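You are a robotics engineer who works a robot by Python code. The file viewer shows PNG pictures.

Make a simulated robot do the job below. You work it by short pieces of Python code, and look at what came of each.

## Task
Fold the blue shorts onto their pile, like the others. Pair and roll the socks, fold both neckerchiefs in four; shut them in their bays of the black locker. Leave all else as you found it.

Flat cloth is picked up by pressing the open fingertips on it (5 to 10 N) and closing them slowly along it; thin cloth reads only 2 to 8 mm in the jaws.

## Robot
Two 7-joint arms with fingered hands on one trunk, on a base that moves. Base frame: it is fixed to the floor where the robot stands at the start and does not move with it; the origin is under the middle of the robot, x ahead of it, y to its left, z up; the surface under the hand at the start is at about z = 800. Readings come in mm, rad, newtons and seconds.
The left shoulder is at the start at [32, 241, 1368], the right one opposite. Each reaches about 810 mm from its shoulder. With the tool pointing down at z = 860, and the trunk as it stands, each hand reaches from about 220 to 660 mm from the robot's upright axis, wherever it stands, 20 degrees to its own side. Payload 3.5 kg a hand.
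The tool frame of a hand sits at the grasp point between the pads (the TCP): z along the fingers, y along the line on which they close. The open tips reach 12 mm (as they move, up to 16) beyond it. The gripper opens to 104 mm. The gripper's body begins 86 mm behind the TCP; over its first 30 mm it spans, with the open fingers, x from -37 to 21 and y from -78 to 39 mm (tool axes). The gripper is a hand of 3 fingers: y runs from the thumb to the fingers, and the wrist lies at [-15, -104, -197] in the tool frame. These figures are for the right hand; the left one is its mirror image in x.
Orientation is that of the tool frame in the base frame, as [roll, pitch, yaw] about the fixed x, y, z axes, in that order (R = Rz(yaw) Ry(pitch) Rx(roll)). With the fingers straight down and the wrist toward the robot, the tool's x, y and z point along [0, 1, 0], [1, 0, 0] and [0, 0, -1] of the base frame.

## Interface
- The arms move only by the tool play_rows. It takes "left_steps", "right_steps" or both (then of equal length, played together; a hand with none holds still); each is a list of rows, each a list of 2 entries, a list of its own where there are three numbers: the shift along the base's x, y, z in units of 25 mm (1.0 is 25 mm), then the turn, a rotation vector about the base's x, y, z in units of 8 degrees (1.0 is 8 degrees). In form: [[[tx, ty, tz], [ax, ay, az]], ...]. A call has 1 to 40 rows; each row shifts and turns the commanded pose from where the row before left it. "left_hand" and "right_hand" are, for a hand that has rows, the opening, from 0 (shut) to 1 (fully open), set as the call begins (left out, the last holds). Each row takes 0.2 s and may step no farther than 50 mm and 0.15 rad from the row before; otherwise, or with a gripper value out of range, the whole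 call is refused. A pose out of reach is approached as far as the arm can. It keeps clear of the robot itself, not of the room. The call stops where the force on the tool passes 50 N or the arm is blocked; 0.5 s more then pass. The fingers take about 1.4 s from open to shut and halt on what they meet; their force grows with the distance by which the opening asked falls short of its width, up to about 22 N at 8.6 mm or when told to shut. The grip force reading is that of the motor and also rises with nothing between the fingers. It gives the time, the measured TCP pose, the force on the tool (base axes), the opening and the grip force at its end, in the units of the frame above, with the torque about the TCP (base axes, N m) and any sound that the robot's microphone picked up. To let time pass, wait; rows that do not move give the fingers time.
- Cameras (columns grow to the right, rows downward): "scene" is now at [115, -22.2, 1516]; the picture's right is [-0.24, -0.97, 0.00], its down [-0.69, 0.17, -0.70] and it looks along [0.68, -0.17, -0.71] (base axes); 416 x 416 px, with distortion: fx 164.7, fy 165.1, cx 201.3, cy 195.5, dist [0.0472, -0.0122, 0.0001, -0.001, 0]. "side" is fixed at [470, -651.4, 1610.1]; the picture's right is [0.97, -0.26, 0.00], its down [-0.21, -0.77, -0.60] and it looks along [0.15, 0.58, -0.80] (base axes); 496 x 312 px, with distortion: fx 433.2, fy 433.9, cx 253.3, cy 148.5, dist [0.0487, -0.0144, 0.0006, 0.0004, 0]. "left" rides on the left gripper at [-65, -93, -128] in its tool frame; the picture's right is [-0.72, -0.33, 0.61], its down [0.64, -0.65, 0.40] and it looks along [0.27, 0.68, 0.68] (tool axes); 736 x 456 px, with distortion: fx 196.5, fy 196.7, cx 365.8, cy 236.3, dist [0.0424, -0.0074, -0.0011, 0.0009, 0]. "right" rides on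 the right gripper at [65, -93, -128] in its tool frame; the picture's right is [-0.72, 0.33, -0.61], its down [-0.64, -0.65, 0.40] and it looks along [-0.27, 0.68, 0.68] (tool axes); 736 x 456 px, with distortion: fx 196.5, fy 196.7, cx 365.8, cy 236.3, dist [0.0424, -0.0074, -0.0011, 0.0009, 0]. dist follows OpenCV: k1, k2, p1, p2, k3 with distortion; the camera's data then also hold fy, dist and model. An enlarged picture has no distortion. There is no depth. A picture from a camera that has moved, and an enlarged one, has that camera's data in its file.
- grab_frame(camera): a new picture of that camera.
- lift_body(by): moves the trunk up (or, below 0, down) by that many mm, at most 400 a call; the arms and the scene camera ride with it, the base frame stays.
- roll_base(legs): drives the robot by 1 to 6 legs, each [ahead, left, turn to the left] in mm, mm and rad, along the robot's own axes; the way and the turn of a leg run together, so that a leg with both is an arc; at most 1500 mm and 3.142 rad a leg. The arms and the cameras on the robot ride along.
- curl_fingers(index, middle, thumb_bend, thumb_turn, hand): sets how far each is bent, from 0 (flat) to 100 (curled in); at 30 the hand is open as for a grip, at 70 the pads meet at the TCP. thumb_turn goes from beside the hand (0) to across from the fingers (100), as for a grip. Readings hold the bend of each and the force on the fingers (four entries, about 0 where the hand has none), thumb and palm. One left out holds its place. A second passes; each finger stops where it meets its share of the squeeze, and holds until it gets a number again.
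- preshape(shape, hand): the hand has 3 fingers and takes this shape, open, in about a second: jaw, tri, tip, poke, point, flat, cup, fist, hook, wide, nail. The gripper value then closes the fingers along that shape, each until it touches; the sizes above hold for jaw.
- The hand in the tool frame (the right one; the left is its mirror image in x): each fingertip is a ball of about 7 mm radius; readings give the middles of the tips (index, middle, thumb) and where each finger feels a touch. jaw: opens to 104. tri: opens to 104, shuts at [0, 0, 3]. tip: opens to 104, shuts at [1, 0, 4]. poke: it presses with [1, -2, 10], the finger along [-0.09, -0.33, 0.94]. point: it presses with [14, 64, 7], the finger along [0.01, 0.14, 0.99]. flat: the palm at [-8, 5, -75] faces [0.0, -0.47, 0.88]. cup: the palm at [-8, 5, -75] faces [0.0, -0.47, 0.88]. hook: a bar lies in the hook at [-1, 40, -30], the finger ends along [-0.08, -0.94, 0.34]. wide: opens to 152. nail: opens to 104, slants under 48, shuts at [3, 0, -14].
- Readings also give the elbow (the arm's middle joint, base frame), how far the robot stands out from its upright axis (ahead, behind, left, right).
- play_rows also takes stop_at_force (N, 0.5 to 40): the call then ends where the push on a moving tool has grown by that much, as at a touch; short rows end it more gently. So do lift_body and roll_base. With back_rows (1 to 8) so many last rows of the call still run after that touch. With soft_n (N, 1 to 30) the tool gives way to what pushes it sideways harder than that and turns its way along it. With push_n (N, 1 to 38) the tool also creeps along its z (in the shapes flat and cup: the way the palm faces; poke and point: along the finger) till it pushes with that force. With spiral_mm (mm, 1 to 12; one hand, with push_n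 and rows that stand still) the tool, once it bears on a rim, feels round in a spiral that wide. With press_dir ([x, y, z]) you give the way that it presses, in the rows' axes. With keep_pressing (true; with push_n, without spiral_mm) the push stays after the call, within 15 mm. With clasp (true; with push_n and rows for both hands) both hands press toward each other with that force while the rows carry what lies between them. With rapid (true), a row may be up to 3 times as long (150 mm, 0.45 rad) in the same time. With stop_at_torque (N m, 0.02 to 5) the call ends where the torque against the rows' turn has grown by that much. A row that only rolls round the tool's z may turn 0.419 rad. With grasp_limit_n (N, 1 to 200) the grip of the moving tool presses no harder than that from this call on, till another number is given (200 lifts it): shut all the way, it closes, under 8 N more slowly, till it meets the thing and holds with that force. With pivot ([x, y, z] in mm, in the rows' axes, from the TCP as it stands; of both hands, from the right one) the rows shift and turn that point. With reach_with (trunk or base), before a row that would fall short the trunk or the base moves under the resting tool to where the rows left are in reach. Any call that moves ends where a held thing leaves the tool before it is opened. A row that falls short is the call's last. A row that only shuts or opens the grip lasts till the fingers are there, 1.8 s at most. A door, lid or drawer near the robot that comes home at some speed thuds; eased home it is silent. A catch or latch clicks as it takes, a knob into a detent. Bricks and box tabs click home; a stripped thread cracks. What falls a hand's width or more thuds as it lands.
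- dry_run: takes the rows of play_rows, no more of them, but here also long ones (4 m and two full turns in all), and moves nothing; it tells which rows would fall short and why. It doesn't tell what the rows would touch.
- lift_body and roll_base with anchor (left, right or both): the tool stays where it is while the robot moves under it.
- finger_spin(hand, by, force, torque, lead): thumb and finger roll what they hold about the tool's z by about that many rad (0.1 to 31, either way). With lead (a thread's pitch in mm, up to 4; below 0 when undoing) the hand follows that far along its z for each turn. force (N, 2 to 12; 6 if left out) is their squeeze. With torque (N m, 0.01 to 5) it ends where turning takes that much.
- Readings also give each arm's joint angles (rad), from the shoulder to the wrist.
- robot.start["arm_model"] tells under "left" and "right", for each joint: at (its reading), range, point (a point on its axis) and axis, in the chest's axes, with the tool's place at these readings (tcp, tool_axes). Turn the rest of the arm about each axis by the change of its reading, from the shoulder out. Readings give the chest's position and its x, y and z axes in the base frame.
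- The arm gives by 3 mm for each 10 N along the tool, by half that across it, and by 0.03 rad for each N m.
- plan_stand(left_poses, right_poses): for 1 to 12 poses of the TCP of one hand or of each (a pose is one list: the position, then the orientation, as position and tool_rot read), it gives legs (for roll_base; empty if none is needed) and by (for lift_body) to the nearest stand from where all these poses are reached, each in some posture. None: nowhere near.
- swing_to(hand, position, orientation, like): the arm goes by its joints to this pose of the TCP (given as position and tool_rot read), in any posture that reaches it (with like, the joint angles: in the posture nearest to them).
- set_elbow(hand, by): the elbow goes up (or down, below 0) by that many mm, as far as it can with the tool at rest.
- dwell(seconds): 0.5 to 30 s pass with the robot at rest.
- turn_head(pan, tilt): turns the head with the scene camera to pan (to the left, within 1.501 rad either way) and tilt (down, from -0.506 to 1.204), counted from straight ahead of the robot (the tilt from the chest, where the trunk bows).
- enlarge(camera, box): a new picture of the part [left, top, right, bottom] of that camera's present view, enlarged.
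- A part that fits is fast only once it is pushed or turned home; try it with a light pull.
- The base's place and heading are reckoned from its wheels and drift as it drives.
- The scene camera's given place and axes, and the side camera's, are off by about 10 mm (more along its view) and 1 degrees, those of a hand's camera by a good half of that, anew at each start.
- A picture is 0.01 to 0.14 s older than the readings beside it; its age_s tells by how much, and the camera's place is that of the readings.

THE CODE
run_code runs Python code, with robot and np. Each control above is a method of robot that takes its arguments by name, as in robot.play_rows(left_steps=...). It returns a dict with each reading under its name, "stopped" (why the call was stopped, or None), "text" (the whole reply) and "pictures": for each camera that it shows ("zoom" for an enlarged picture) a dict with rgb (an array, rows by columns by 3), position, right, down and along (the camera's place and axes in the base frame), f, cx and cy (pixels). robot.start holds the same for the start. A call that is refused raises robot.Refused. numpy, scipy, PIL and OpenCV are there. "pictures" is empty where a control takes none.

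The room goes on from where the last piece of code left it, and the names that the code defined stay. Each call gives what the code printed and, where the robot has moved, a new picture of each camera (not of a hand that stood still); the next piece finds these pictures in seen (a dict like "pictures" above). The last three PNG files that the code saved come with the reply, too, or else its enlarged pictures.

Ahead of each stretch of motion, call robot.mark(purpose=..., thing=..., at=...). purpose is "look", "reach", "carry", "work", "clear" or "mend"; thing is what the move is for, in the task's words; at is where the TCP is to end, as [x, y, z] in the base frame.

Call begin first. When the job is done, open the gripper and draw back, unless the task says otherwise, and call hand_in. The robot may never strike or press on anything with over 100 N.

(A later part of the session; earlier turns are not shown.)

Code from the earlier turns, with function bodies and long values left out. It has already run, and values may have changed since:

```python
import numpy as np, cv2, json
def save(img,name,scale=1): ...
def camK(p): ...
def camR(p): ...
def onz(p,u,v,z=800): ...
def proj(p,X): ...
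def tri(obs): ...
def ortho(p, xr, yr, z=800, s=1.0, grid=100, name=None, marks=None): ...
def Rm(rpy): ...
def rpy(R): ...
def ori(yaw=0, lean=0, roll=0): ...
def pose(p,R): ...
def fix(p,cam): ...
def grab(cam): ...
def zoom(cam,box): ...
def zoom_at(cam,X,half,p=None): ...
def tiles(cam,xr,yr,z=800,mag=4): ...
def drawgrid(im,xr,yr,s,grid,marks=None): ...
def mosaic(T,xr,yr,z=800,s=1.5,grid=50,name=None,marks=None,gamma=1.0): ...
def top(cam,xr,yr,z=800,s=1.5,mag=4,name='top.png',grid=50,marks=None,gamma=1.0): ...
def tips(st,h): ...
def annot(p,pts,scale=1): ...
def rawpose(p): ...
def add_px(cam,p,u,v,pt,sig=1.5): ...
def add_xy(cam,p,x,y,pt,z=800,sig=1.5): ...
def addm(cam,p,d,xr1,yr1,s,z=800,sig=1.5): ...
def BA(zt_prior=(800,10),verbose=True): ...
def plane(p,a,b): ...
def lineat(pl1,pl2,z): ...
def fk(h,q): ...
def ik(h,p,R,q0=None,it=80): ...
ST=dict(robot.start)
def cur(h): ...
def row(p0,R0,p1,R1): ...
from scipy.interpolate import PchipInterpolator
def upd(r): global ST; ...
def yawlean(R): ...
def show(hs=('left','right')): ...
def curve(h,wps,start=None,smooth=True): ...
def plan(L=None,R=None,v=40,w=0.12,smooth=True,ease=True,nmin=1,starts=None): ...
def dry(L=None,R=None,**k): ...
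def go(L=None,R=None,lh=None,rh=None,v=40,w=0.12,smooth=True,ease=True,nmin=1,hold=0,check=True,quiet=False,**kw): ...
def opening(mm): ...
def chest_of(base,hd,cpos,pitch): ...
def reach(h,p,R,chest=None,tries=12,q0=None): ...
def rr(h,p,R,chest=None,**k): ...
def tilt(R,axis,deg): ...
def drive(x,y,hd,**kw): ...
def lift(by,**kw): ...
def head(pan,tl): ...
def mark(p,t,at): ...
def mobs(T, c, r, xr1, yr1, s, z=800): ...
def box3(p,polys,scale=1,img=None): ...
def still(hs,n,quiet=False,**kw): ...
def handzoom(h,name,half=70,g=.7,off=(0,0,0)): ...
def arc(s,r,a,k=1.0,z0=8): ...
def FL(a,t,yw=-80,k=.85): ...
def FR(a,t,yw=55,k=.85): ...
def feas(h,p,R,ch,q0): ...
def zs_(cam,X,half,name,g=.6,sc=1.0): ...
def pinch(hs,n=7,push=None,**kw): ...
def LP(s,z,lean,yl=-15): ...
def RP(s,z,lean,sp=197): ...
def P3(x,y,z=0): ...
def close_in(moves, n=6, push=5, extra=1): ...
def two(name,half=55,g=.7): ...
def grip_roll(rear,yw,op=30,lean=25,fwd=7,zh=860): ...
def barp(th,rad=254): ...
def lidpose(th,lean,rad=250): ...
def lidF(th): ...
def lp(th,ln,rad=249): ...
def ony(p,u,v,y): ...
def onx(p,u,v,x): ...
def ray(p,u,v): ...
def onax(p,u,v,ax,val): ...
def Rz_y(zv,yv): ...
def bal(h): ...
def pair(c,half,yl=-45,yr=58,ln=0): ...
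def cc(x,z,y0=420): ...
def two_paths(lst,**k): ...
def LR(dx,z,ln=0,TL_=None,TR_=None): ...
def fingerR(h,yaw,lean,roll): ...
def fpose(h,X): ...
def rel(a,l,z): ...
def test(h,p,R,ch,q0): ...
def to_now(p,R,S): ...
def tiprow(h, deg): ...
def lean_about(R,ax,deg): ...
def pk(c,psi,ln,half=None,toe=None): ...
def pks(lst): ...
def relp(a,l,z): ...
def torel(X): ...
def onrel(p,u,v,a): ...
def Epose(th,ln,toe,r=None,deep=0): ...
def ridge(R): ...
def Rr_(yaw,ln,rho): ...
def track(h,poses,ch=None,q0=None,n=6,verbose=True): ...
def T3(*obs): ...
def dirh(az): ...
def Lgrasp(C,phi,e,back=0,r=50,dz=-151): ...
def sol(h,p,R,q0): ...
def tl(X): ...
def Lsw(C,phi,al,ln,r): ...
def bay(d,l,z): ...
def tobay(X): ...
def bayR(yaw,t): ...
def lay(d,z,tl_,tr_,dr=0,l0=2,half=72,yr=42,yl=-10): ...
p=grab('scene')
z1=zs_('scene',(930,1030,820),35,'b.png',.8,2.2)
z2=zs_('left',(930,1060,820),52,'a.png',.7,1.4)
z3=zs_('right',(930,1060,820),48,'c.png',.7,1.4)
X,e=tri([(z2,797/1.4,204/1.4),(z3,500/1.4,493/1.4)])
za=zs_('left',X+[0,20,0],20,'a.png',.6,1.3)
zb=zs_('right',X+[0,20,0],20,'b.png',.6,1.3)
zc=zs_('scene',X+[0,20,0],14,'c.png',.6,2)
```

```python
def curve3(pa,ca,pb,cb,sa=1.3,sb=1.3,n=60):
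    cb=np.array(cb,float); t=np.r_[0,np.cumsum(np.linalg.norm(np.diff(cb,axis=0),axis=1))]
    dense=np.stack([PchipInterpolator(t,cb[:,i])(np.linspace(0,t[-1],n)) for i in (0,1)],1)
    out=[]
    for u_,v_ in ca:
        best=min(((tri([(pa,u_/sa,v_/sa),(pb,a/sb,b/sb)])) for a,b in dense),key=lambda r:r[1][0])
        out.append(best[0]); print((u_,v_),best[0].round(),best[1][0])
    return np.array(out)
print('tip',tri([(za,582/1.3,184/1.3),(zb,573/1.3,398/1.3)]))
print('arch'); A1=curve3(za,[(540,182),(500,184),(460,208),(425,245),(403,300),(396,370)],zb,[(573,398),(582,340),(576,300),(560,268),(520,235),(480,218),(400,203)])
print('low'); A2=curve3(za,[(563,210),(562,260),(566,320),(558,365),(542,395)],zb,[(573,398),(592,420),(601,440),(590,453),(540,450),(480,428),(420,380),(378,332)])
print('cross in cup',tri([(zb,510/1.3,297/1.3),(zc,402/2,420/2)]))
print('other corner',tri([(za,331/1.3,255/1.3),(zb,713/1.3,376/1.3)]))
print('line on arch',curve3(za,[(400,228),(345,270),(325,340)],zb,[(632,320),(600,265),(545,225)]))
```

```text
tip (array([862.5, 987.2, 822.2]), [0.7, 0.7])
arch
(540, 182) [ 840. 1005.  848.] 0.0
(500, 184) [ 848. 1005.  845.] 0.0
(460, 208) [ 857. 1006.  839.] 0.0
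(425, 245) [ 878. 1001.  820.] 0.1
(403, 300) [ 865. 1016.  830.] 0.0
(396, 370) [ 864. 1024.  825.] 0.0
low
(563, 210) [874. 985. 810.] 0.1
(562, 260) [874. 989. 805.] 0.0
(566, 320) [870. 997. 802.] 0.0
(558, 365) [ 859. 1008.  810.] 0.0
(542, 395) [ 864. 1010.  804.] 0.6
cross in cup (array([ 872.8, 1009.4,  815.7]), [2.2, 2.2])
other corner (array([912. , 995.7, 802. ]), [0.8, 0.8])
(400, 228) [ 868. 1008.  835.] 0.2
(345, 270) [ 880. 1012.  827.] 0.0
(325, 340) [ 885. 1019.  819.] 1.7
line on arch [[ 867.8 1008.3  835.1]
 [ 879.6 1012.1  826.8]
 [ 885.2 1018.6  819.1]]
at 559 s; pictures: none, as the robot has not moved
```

```python
tip=np.array([862.5,987.2,822.2]); b=np.array([608,440])-proj(zc,tip)[0]*2; print(b, np.array([530,322])-proj(zc,np.array([912,995.7,802]))[0]*2)
sh=lambda L_:[(u_-b[0],v_-b[1]) for u_,v_ in L_]
print('arch, scene+right'); curve3(zc,sh([(585,415),(550,386),(500,372),(440,380),(380,410)]),zb,[(573,398),(582,340),(576,300),(560,268),(520,235),(480,218),(400,203),(330,190)],2,1.3)
print('arch, scene+left'); curve3(zc,sh([(585,415),(550,386),(500,372),(440,380),(380,410)]),za,[(582,184),(540,182),(500,184),(460,208),(425,245),(403,300),(396,370),(390,450)],2,1.3)
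print('low, scene+left'); curve3(zc,sh([(590,467),(550,497),(500,520),(440,529)]),za,[(582,184),(563,210),(562,260),(566,320),(558,365),(542,395)],2,1.3)
print('low, scene+right'); _=curve3(zc,sh([(590,467),(550,497),(500,520),(440,529)]),zb,[(573,398),(592,420),(601,440),(590,453),(540,450),(480,428),(420,380),(378,332)],2,1.3)
```

```text
[48.9 27.5] [42.5 22.2]
arch, scene+right
(np.float64(536.1355957593731), np.float64(387.4529881916898)) [816. 992. 868.] 0.0
(np.float64(501.13559575937313), np.float64(358.4529881916898)) [835. 996. 857.] 0.0
(np.float64(451.13559575937313), np.float64(344.4529881916898)) [ 875. 1002.  825.] 0.0
(np.float64(391.13559575937313), np.float64(352.4529881916898)) [ 896. 1011.  806.] 0.0
(np.float64(331.13559575937313), np.float64(382.4529881916898)) [ 927. 1020.  774.] 0.0
arch, scene+left
(np.float64(536.1355957593731), np.float64(387.4529881916898)) [865. 990. 825.] 0.0
(np.float64(501.13559575937313), np.float64(358.4529881916898)) [870. 995. 826.] 0.0
(np.float64(451.13559575937313), np.float64(344.4529881916898)) [ 864. 1002.  833.] 0.5
(np.float64(391.13559575937313), np.float64(352.4529881916898)) [ 840. 1011.  854.] 0.0
(np.float64(331.13559575937313), np.float64(382.4529881916898)) [ 865. 1019.  827.] 0.0
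low, scene+left
(np.float64(541.1355957593731), np.float64(439.4529881916898)) [871. 989. 810.] 0.0
(np.float64(501.13559575937313), np.float64(469.4529881916898)) [868. 995. 807.] 0.1
(np.float64(451.13559575937313), np.float64(492.4529881916898)) [ 863. 1003.  807.] 0.0
(np.float64(391.13559575937313), np.float64(501.4529881916898)) [ 855. 1012.  813.] 0.0
low, scene+right
(np.float64(541.1355957593731), np.float64(439.4529881916898)) [878. 989. 803.] 0.1
(np.float64(501.13559575937313), np.float64(469.4529881916898)) [878. 995. 798.] 0.1
(np.float64(451.13559575937313), np.float64(492.4529881916898)) [ 874. 1003.  797.] 0.0
(np.float64(391.13559575937313), np.float64(501.4529881916898)) [ 869. 1012.  800.] 0.0
at 559 s; pictures: none, as the robot has not moved
```

```python
bx,by,bh=ST['robot x, y, heading']; hd=np.degrees(bh)
fw=np.array([np.cos(bh),np.sin(bh),0]); lf=np.array([-np.sin(bh),np.cos(bh),0]); B3=np.c_[fw,lf,[0,0,1]]
Rg=ori(-8,18); G=np.array([871,1000,821.])
mark('reach','yellow neckerchief: its near corner',G)
pre=G-Rg[:,2]*42
dry(R=[((770,930,985),ori(2,24)),(pre,Rg),(G,Rg)])
go(R=[((770,930,985),ori(2,24)),(pre,Rg)],rh=opening(32),v=35)
za=zs_('left',G+[0,0,15],32,'a.png',.6,1.3)
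zb=zs_('right',G,55,'b.png',.6,1.3)
zc=zs_('scene',G+[0,10,10],20,'c.png',.6,2)
print(proj(zb,tip)*1.3,proj(za,tip)*1.3,proj(za,tips(ST,'right'))*1.3)
```

```text
12 rows: every row is in reach
t 561.9 stopped: None base [148.0, 1024.4, -0.062] chest [212.2, 1020.3, 1150.2]
right [ 856.5 1001.9  861.3] yaw -8 z [0.31, -0.04, -0.95] F [-0.2, 0.1, 0.3] w 32.4 gf 0.0 ff [0.1, 0.0, 0.0, 0.1, 0.0, 0.0] q [1.292, -0.093, -1.18, 0.915, 0.091, -1.117, 1.178]
["right joints allow a turn about the tool's z of: [0.524, -1.222]"]
[[525.7 360.1]] [[588.2 299.8]] [[371.6 216.6]
 [421.5 161.3]
 [580.7 295.3]]
at 562 s; pictures: scene, right, side, a.png, b.png, c.png
```

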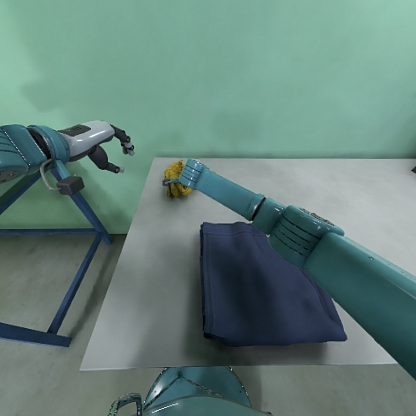

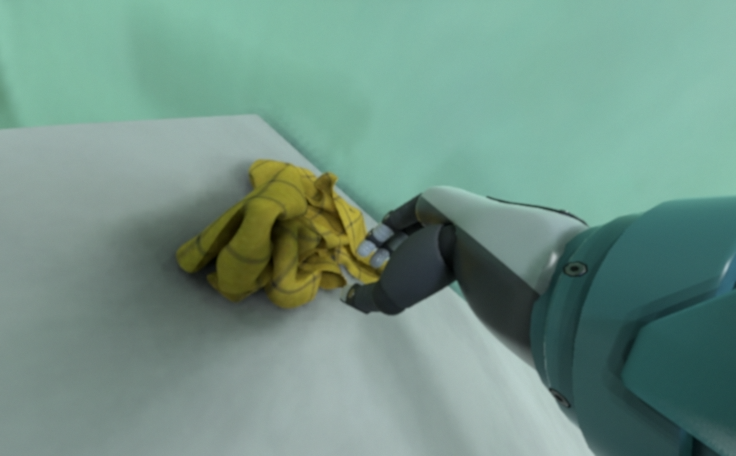

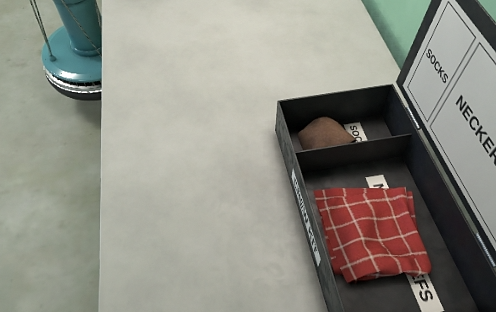

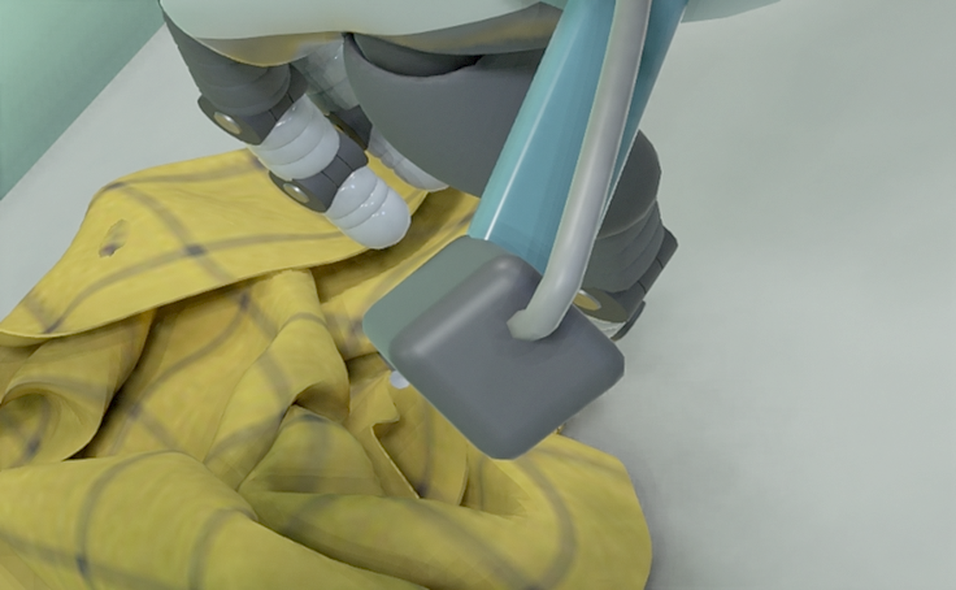

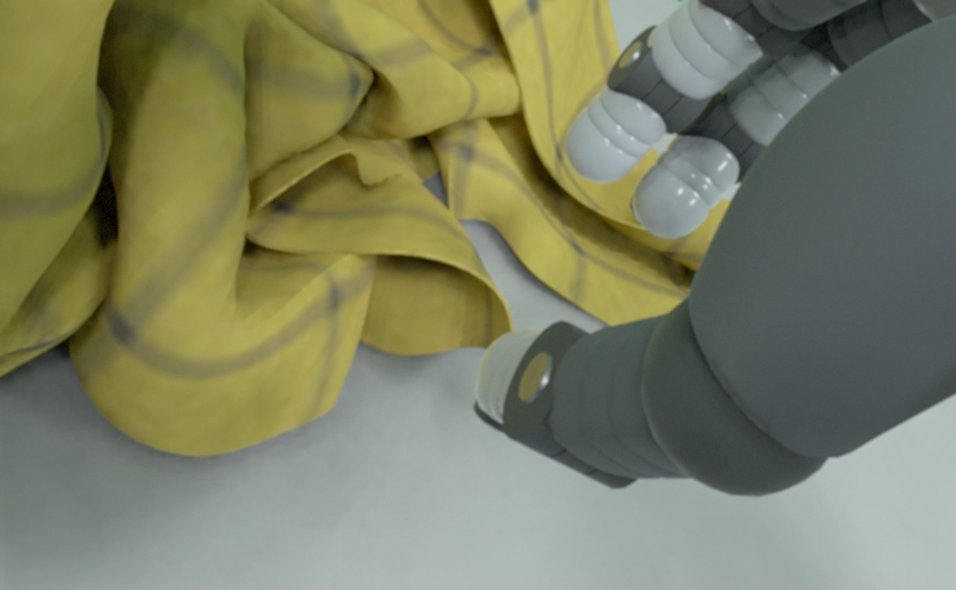

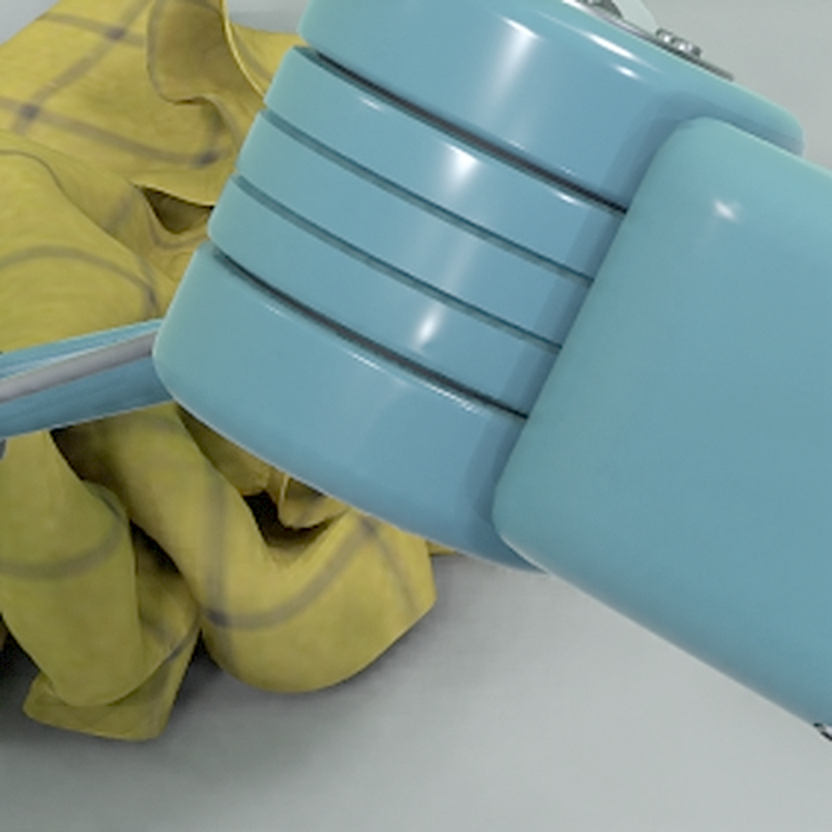

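```python
G=np.array([873,1000,821.])
go(R=[(G,Rg)],v=12,stop_at_force=5)
zb=zs_('right',G,55,'b.png',.6,1.3)
r=still(['right'],7,right_hand=0,grasp_limit_n=7)
r=still(['right'],2,right_hand=0,grasp_limit_n=200); print(ST['right_fingertips'])
zc=zs_('right',G,55,'c.png',.6,1.3)
za=zs_('left',G+[0,0,15],32,'a.png',.6,1.3)
```

```text
t 564.2 stopped: None base [148.0, 1024.4, -0.062] chest [212.3, 1020.4, 1150.4]
right [ 872.4 1002.1  820.1] yaw -8 z [0.31, -0.04, -0.95] F [-0.1, 0.6, -0.7] w 32.4 gf 0.1 ff [0.0, 0.0, 0.1, 0.0, 0.0, 0.0] q [1.342, -0.187, -1.368, 0.606, 0.192, -0.899, 1.286]
["right joints allow a turn about the tool's z of: [0.175, -0.698]"]
t 566.6 stopped: None base [148.0, 1024.4, -0.062] chest [212.2, 1020.4, 1150.4]
right [ 872.  1002.   819.8] yaw -8 z [0.31, -0.04, -0.95] F [-0.7, -0.3, -0.4] w 0.1 gf 7.2 ff [0.0, 0.1, 0.1, 0.0, 0.0, 0.1] q [1.342, -0.185, -1.37, 0.609, 0.19, -0.902, 1.286]
["right joints allow a turn about the tool's z of: [0.175, -0.698]"]
t 567.2 stopped: None base [148.1, 1024.4, -0.062] chest [212.2, 1020.4, 1150.4]
right [ 872.  1002.   819.9] yaw -8 z [0.31, -0.04, -0.95] F [0.1, -0.4, -0.1] w 0.1 gf 22.4 ff [0.1, 0.1, 0.0, 0.0, 0.1, 0.0] q [1.342, -0.185, -1.368, 0.609, 0.19, -0.902, 1.286]
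["right joints allow a turn about the tool's z of: [0.175, -0.698]"]
[[6.5, 2.0, 3.8], [-13.1, -0.6, 2.6], [-0.8, -6.4, 3.1]]
at 567 s; pictures: scene, right, side, b.png, c.png, a.png
```

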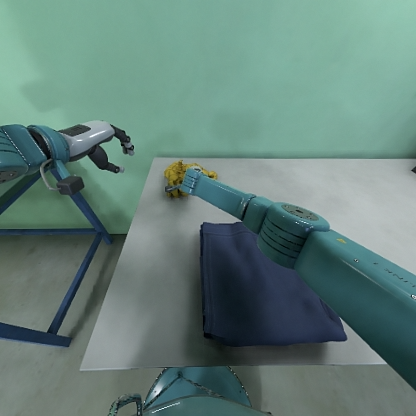

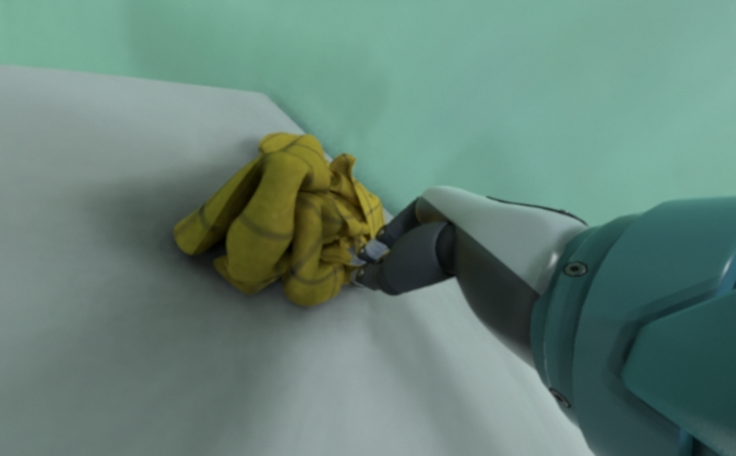

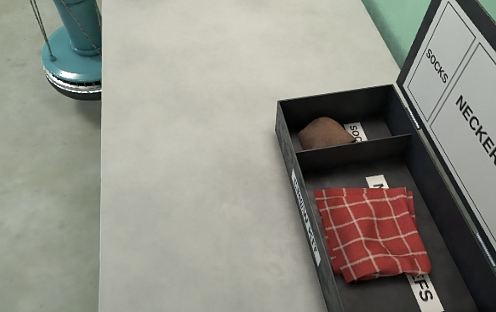

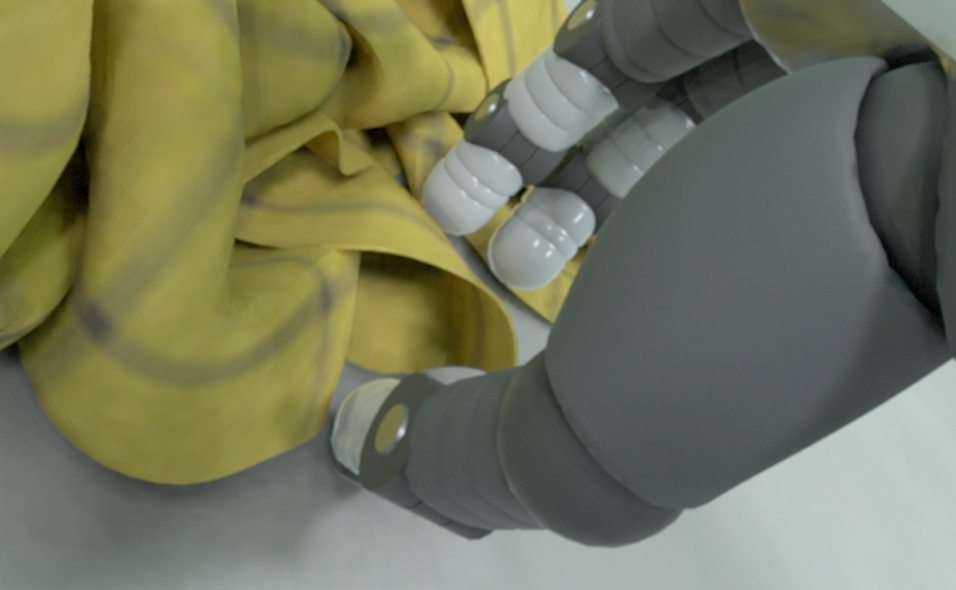

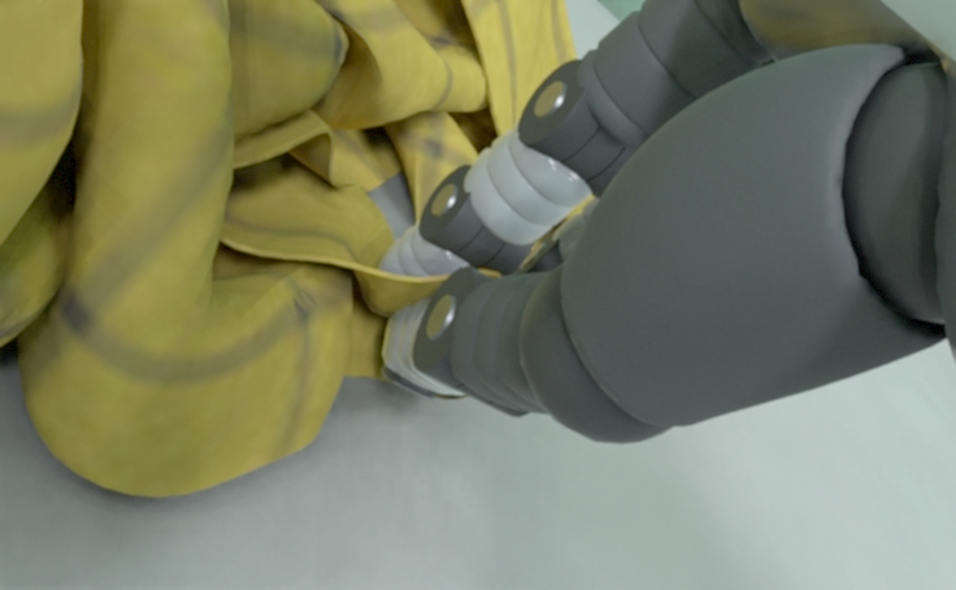

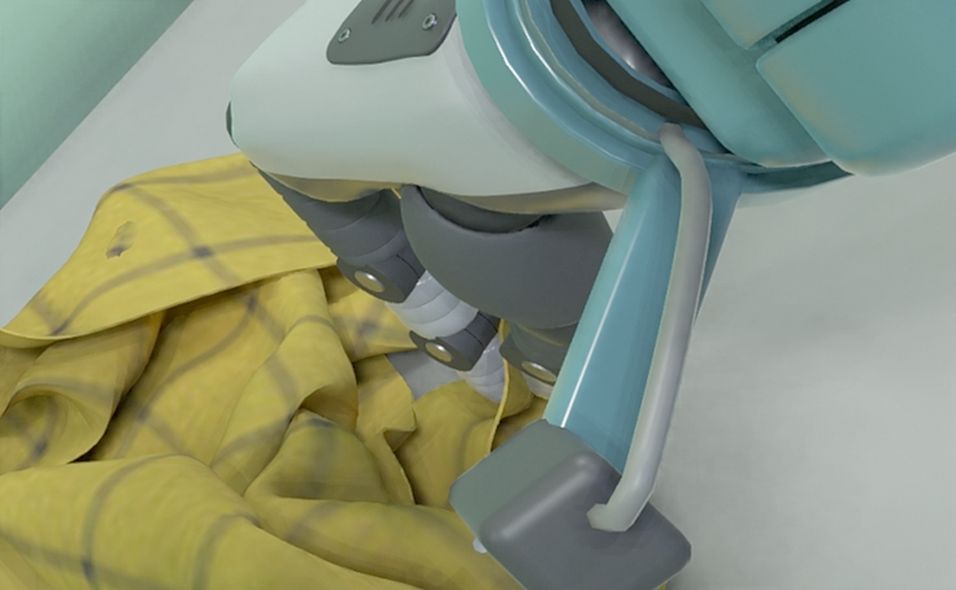

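```python
mark('carry','yellow neckerchief: lift it by the corner',[790,880,1400])
p_,R_=cur('right')
go(R=[(p_+[-3,0,30],R_),(p_+[-45,-15,110],ori(-4,30))],v=22,w=.08)
r=lift(100); show()
zb=zs_('right',cur('right')[0]-[0,0,40],110,'b.png',.6,1.3)
za=zs_('left',cur('right')[0]-[0,0,90],90,'a.png',.6,1.3)
```

```text
t 569.3 stopped: None base [148.0, 1024.4, -0.062] chest [212.3, 1020.3, 1150.1]
right [828.5 985.8 930.6] yaw -4 z [0.49, -0.04, -0.87] F [0.7, -0.3, -0.4] w 0.1 gf 22.2 ff [0.0, 0.0, 0.1, 0.1, 0.1, 0.1] q [1.459, 0.171, -1.484, 1.415, 0.138, -1.271, 1.443]
["right joints allow a turn about the tool's z of: [1.222, -1.047]"]
chest [184.0, 1022.8, 1250.3] [[0.9935, -0.0607, -0.0958], [0.061, 0.9981, 0.0], [0.0956, -0.0058, 0.9954]] [-343.0, 411.0] out [706.0, 240.0, 539.0, 301.0]
t 571.1 stopped: None base [148.1, 1024.4, -0.062] chest [184.0, 1022.8, 1250.3]
left [ 703.7 1179.  1159.5] yaw -24 z [0.46, -0.2, -0.87] F [-0.2, 0.0, -0.2] w 32.1 gf 0.0 ff [0.1, 0.0, 0.1, 0.0, 0.1, 0.0] q [0.995, 0.885, -0.627, 2.182, 0.719, -1.164, 0.654]
right [ 829.6  985.6 1028.9] yaw -4 z [0.5, -0.04, -0.87] F [0.2, -1.0, 0.0] w 0.1 gf 22.3 ff [0.1, 0.1, 0.0, 0.0, 0.1, 0.1] q [0.983, -0.072, -0.789, 1.248, -0.286, -1.121, 0.89]
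at 572 s; pictures: scene, right, left, side, b.png, a.png
```

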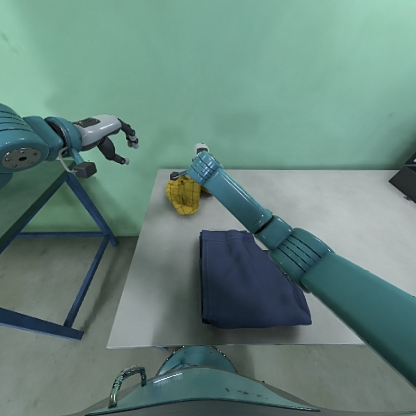

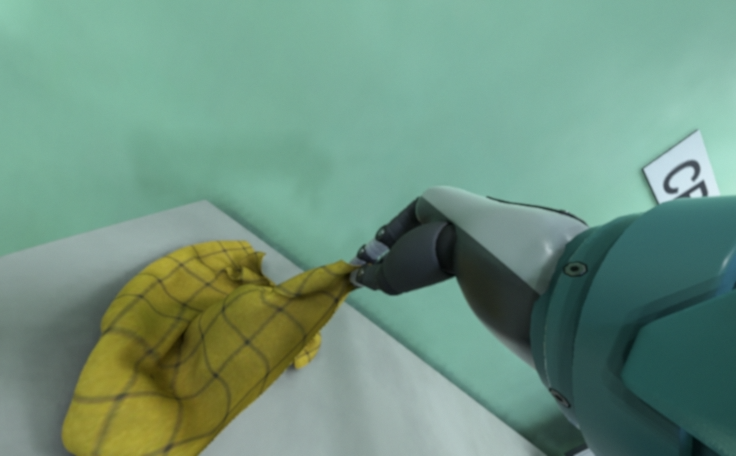

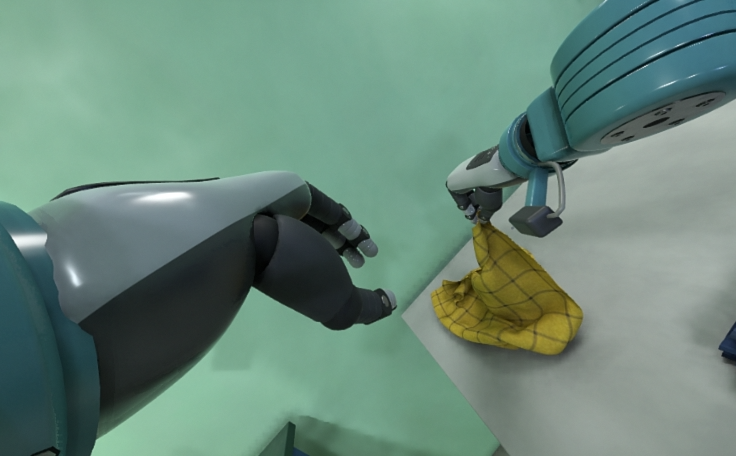

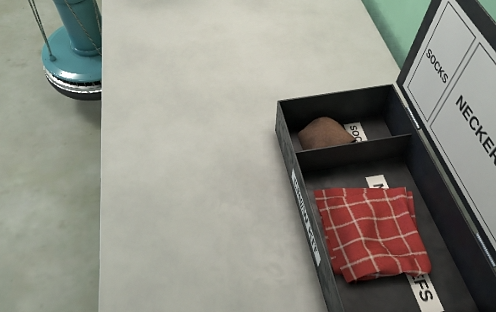

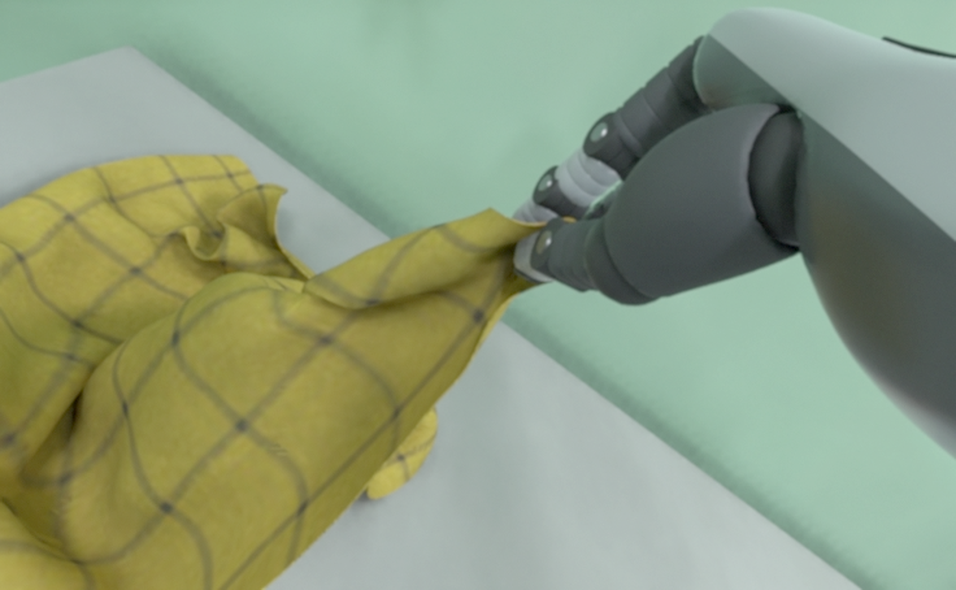

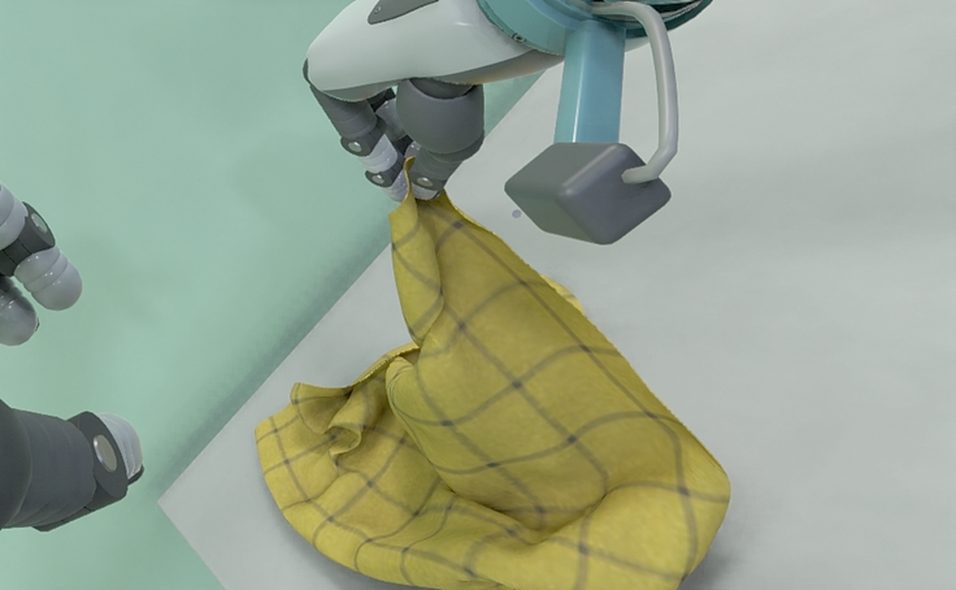

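```python
Rt=[((835,975,1150),ori(0,45)),((825,945,1300),ori(5,62)),((800,915,1410),ori(10,72))]
go(R=Rt,v=35,w=.1)
p=grab('scene'); save(255*(p['rgb']/255)**.8,'a.png',2.2)
p=grab('left'); save(255*(p['rgb']/255)**.7,'b.png',1.3)
```

```text
t 575.5 stopped: None base [148.1, 1024.4, -0.062] chest [183.5, 1022.8, 1249.8]
right [ 797.5  915.  1412.5] yaw 10 z [0.94, 0.17, -0.31] F [0.0, 0.3, 0.1] w 0.1 gf 21.6 ff [0.0, 0.0, 0.0, 0.1, 0.0, 0.0] q [1.351, 0.278, -0.668, 1.717, -0.045, -0.901, 0.782]
["right joints allow a turn about the tool's z of: [2.967, -0.873]"]
at 576 s; pictures: scene, right, side, a.png, b.png
```

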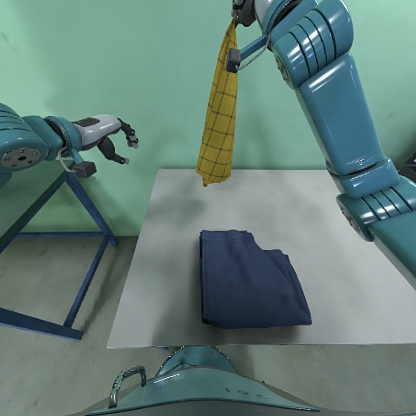

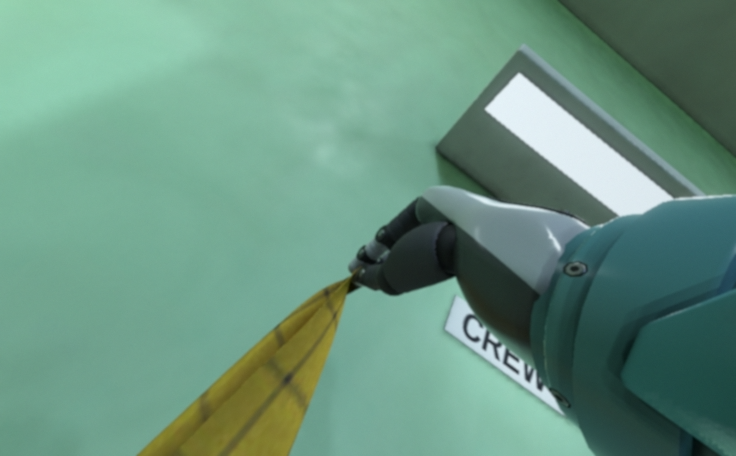

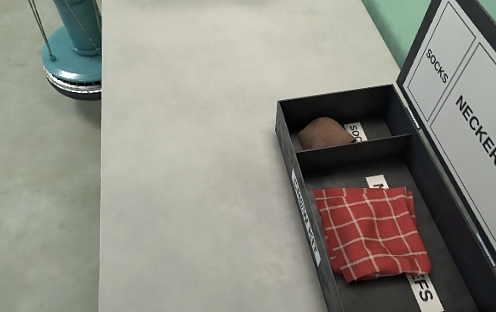

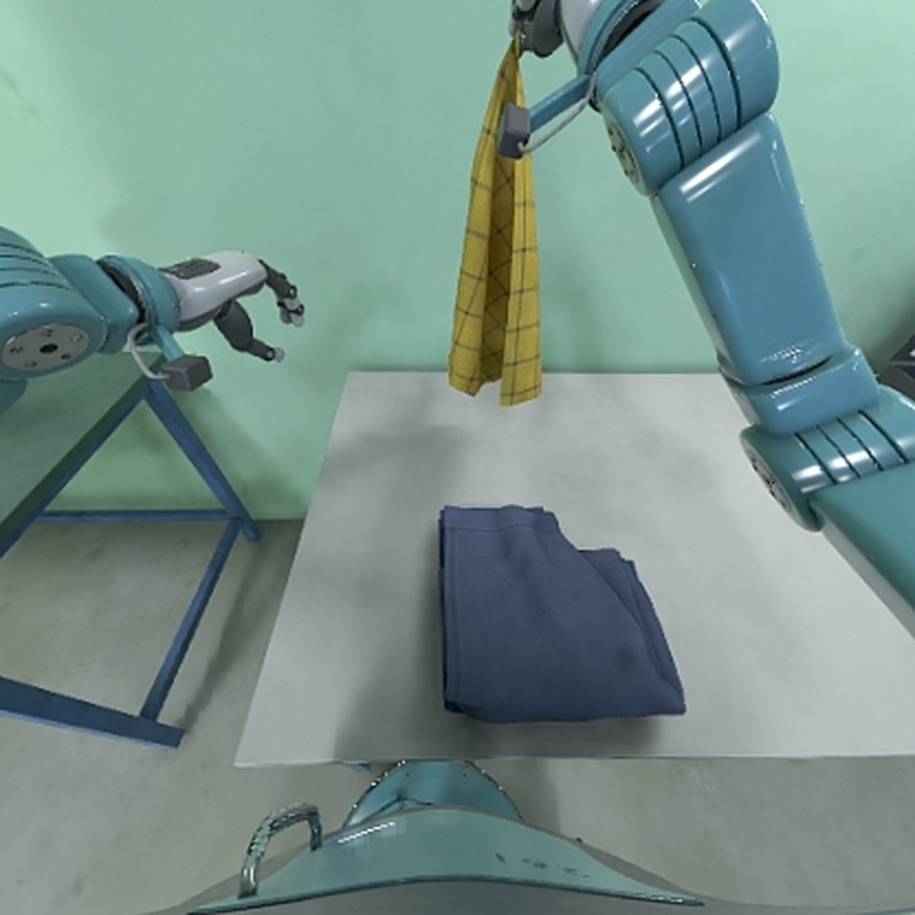

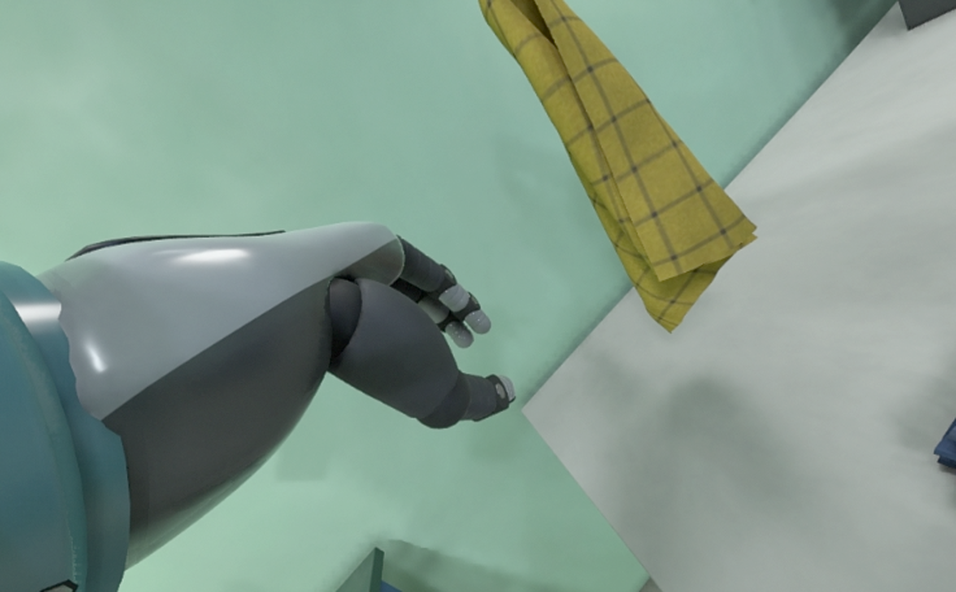

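```python
print('pile right',onz(p if False else grab('scene'),683/2.2,712/2.2,870).round())
mark('carry','yellow neckerchief to the clear stretch of the table',[740,330,1410])
r=drive(100,430,-3.8); show()
```

```text
pile right [354. 731. 870.]
leg [-9.89, -596.26, -0.0] took 8.1
t 583.6 stopped: None base [102.4, 421.6, -0.061] chest [138.8, 418.6, 1248.6]
left [ 656.6  572.8 1160.9] yaw -24 z [0.46, -0.2, -0.87] F [-0.7, -0.3, 0.1] w 32.1 gf 0.0 ff [0.0, 0.0, 0.0, 0.1, 0.0, 0.1] q [0.998, 0.887, -0.625, 2.183, 0.721, -1.166, 0.656]
right [ 752.2  309.4 1411.1] yaw 9 z [0.94, 0.16, -0.31] F [-0.2, 0.1, -0.2] w 0.1 gf 22.1 ff [0.0, 0.0, 0.0, 0.0, 0.1, 0.1] q [1.349, 0.276, -0.668, 1.717, -0.049, -0.901, 0.784]
at 584 s; pictures: scene, right, left, side
```

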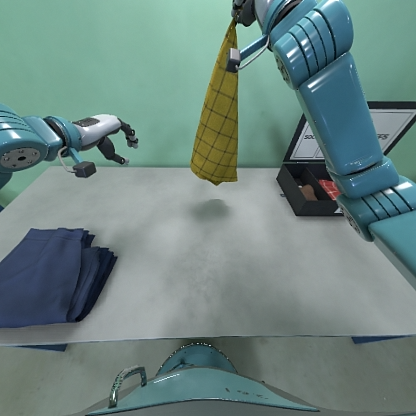

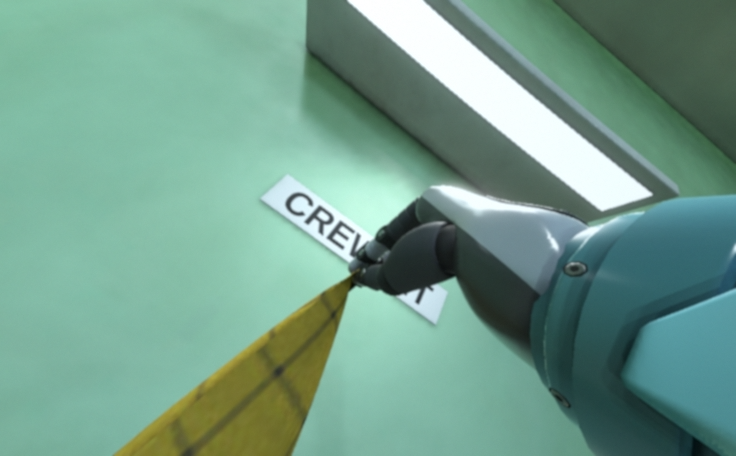

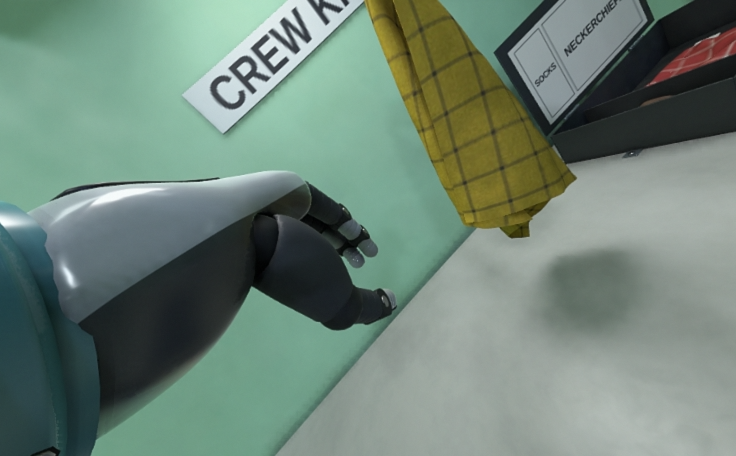

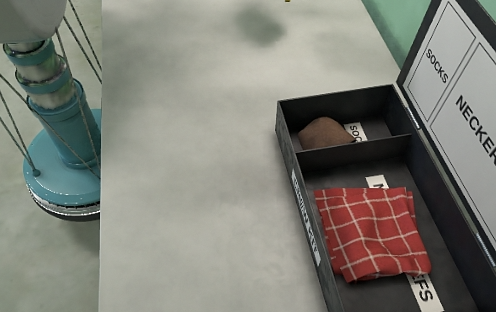

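```python
pA=cur('right')[0]
zc=zs_('scene',pA-[0,0,400],40,'c.png',.7,2)
za=zs_('left',pA-[0,0,390],75,'a.png',.6,1.3)
zb=zs_('side',pA-[0,0,400],70,'b.png',.7,2)
```

```text
at 588 s; pictures: c.png, a.png, b.png
```

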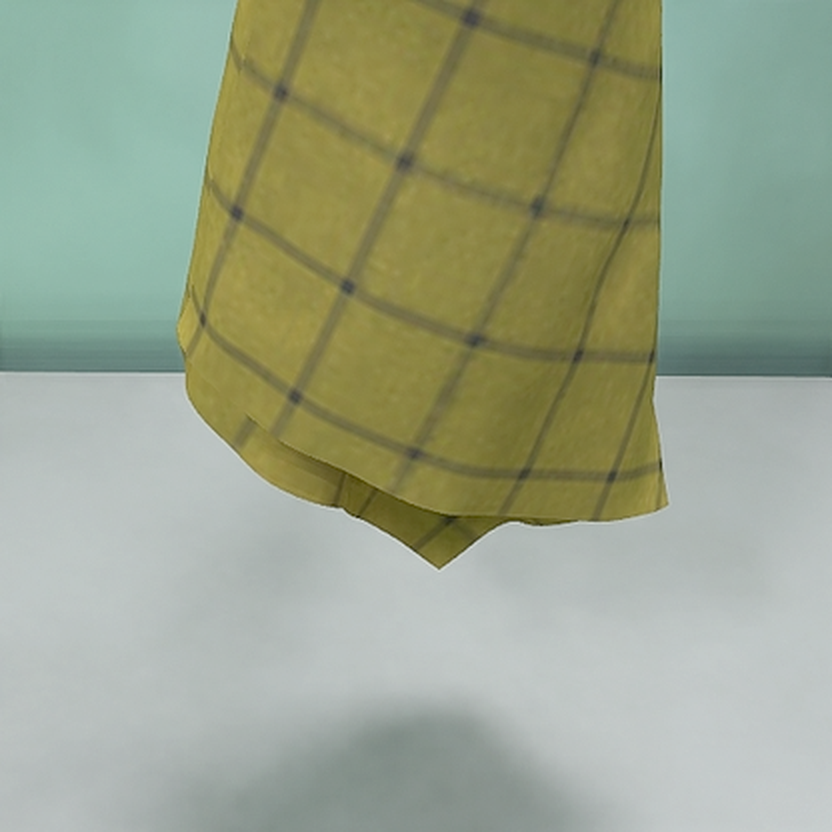

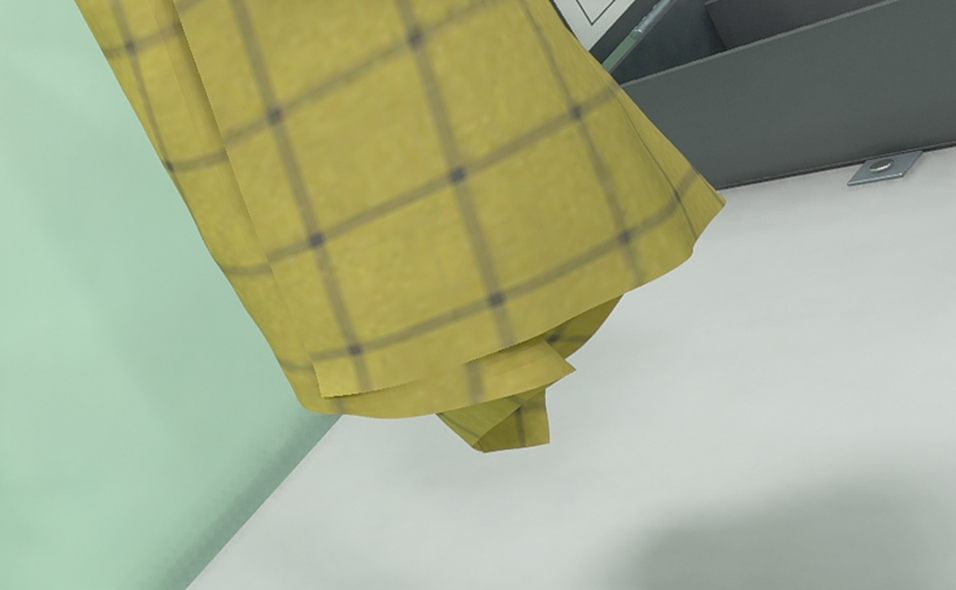

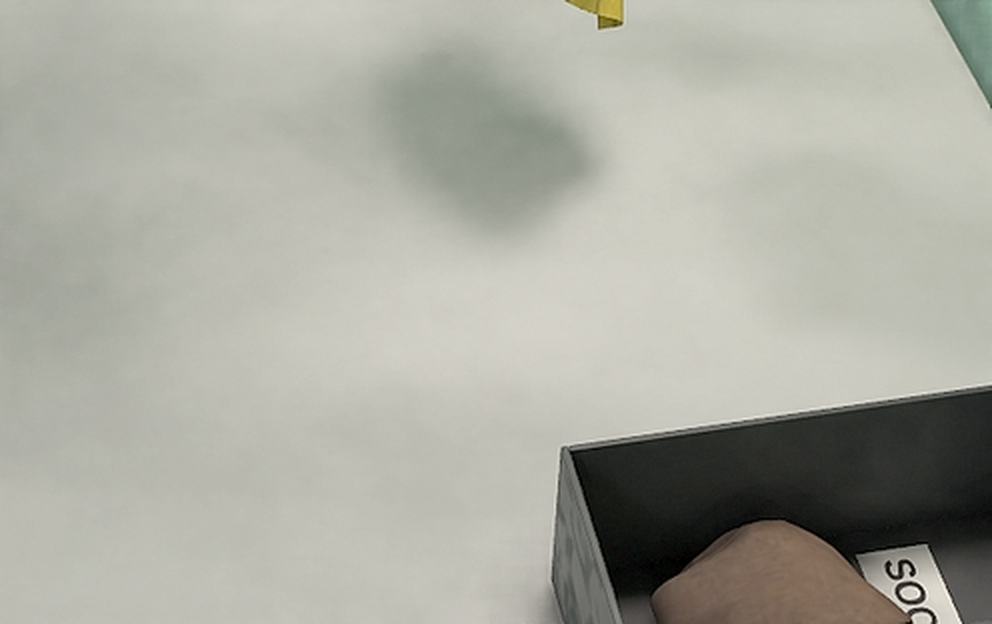

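```python
zc=zs_('scene',pA-[0,0,270],105,'c.png',.7,2.2)
za=zoom('left',[300,0,700,250]); save(255*(za['rgb']/255)**.6,'a.png',1.4)
zb=zs_('scene',pA-[0,0,400],40,'b.png',.7,2)
```

```text
at 592 s; pictures: c.png, a.png, b.png
```

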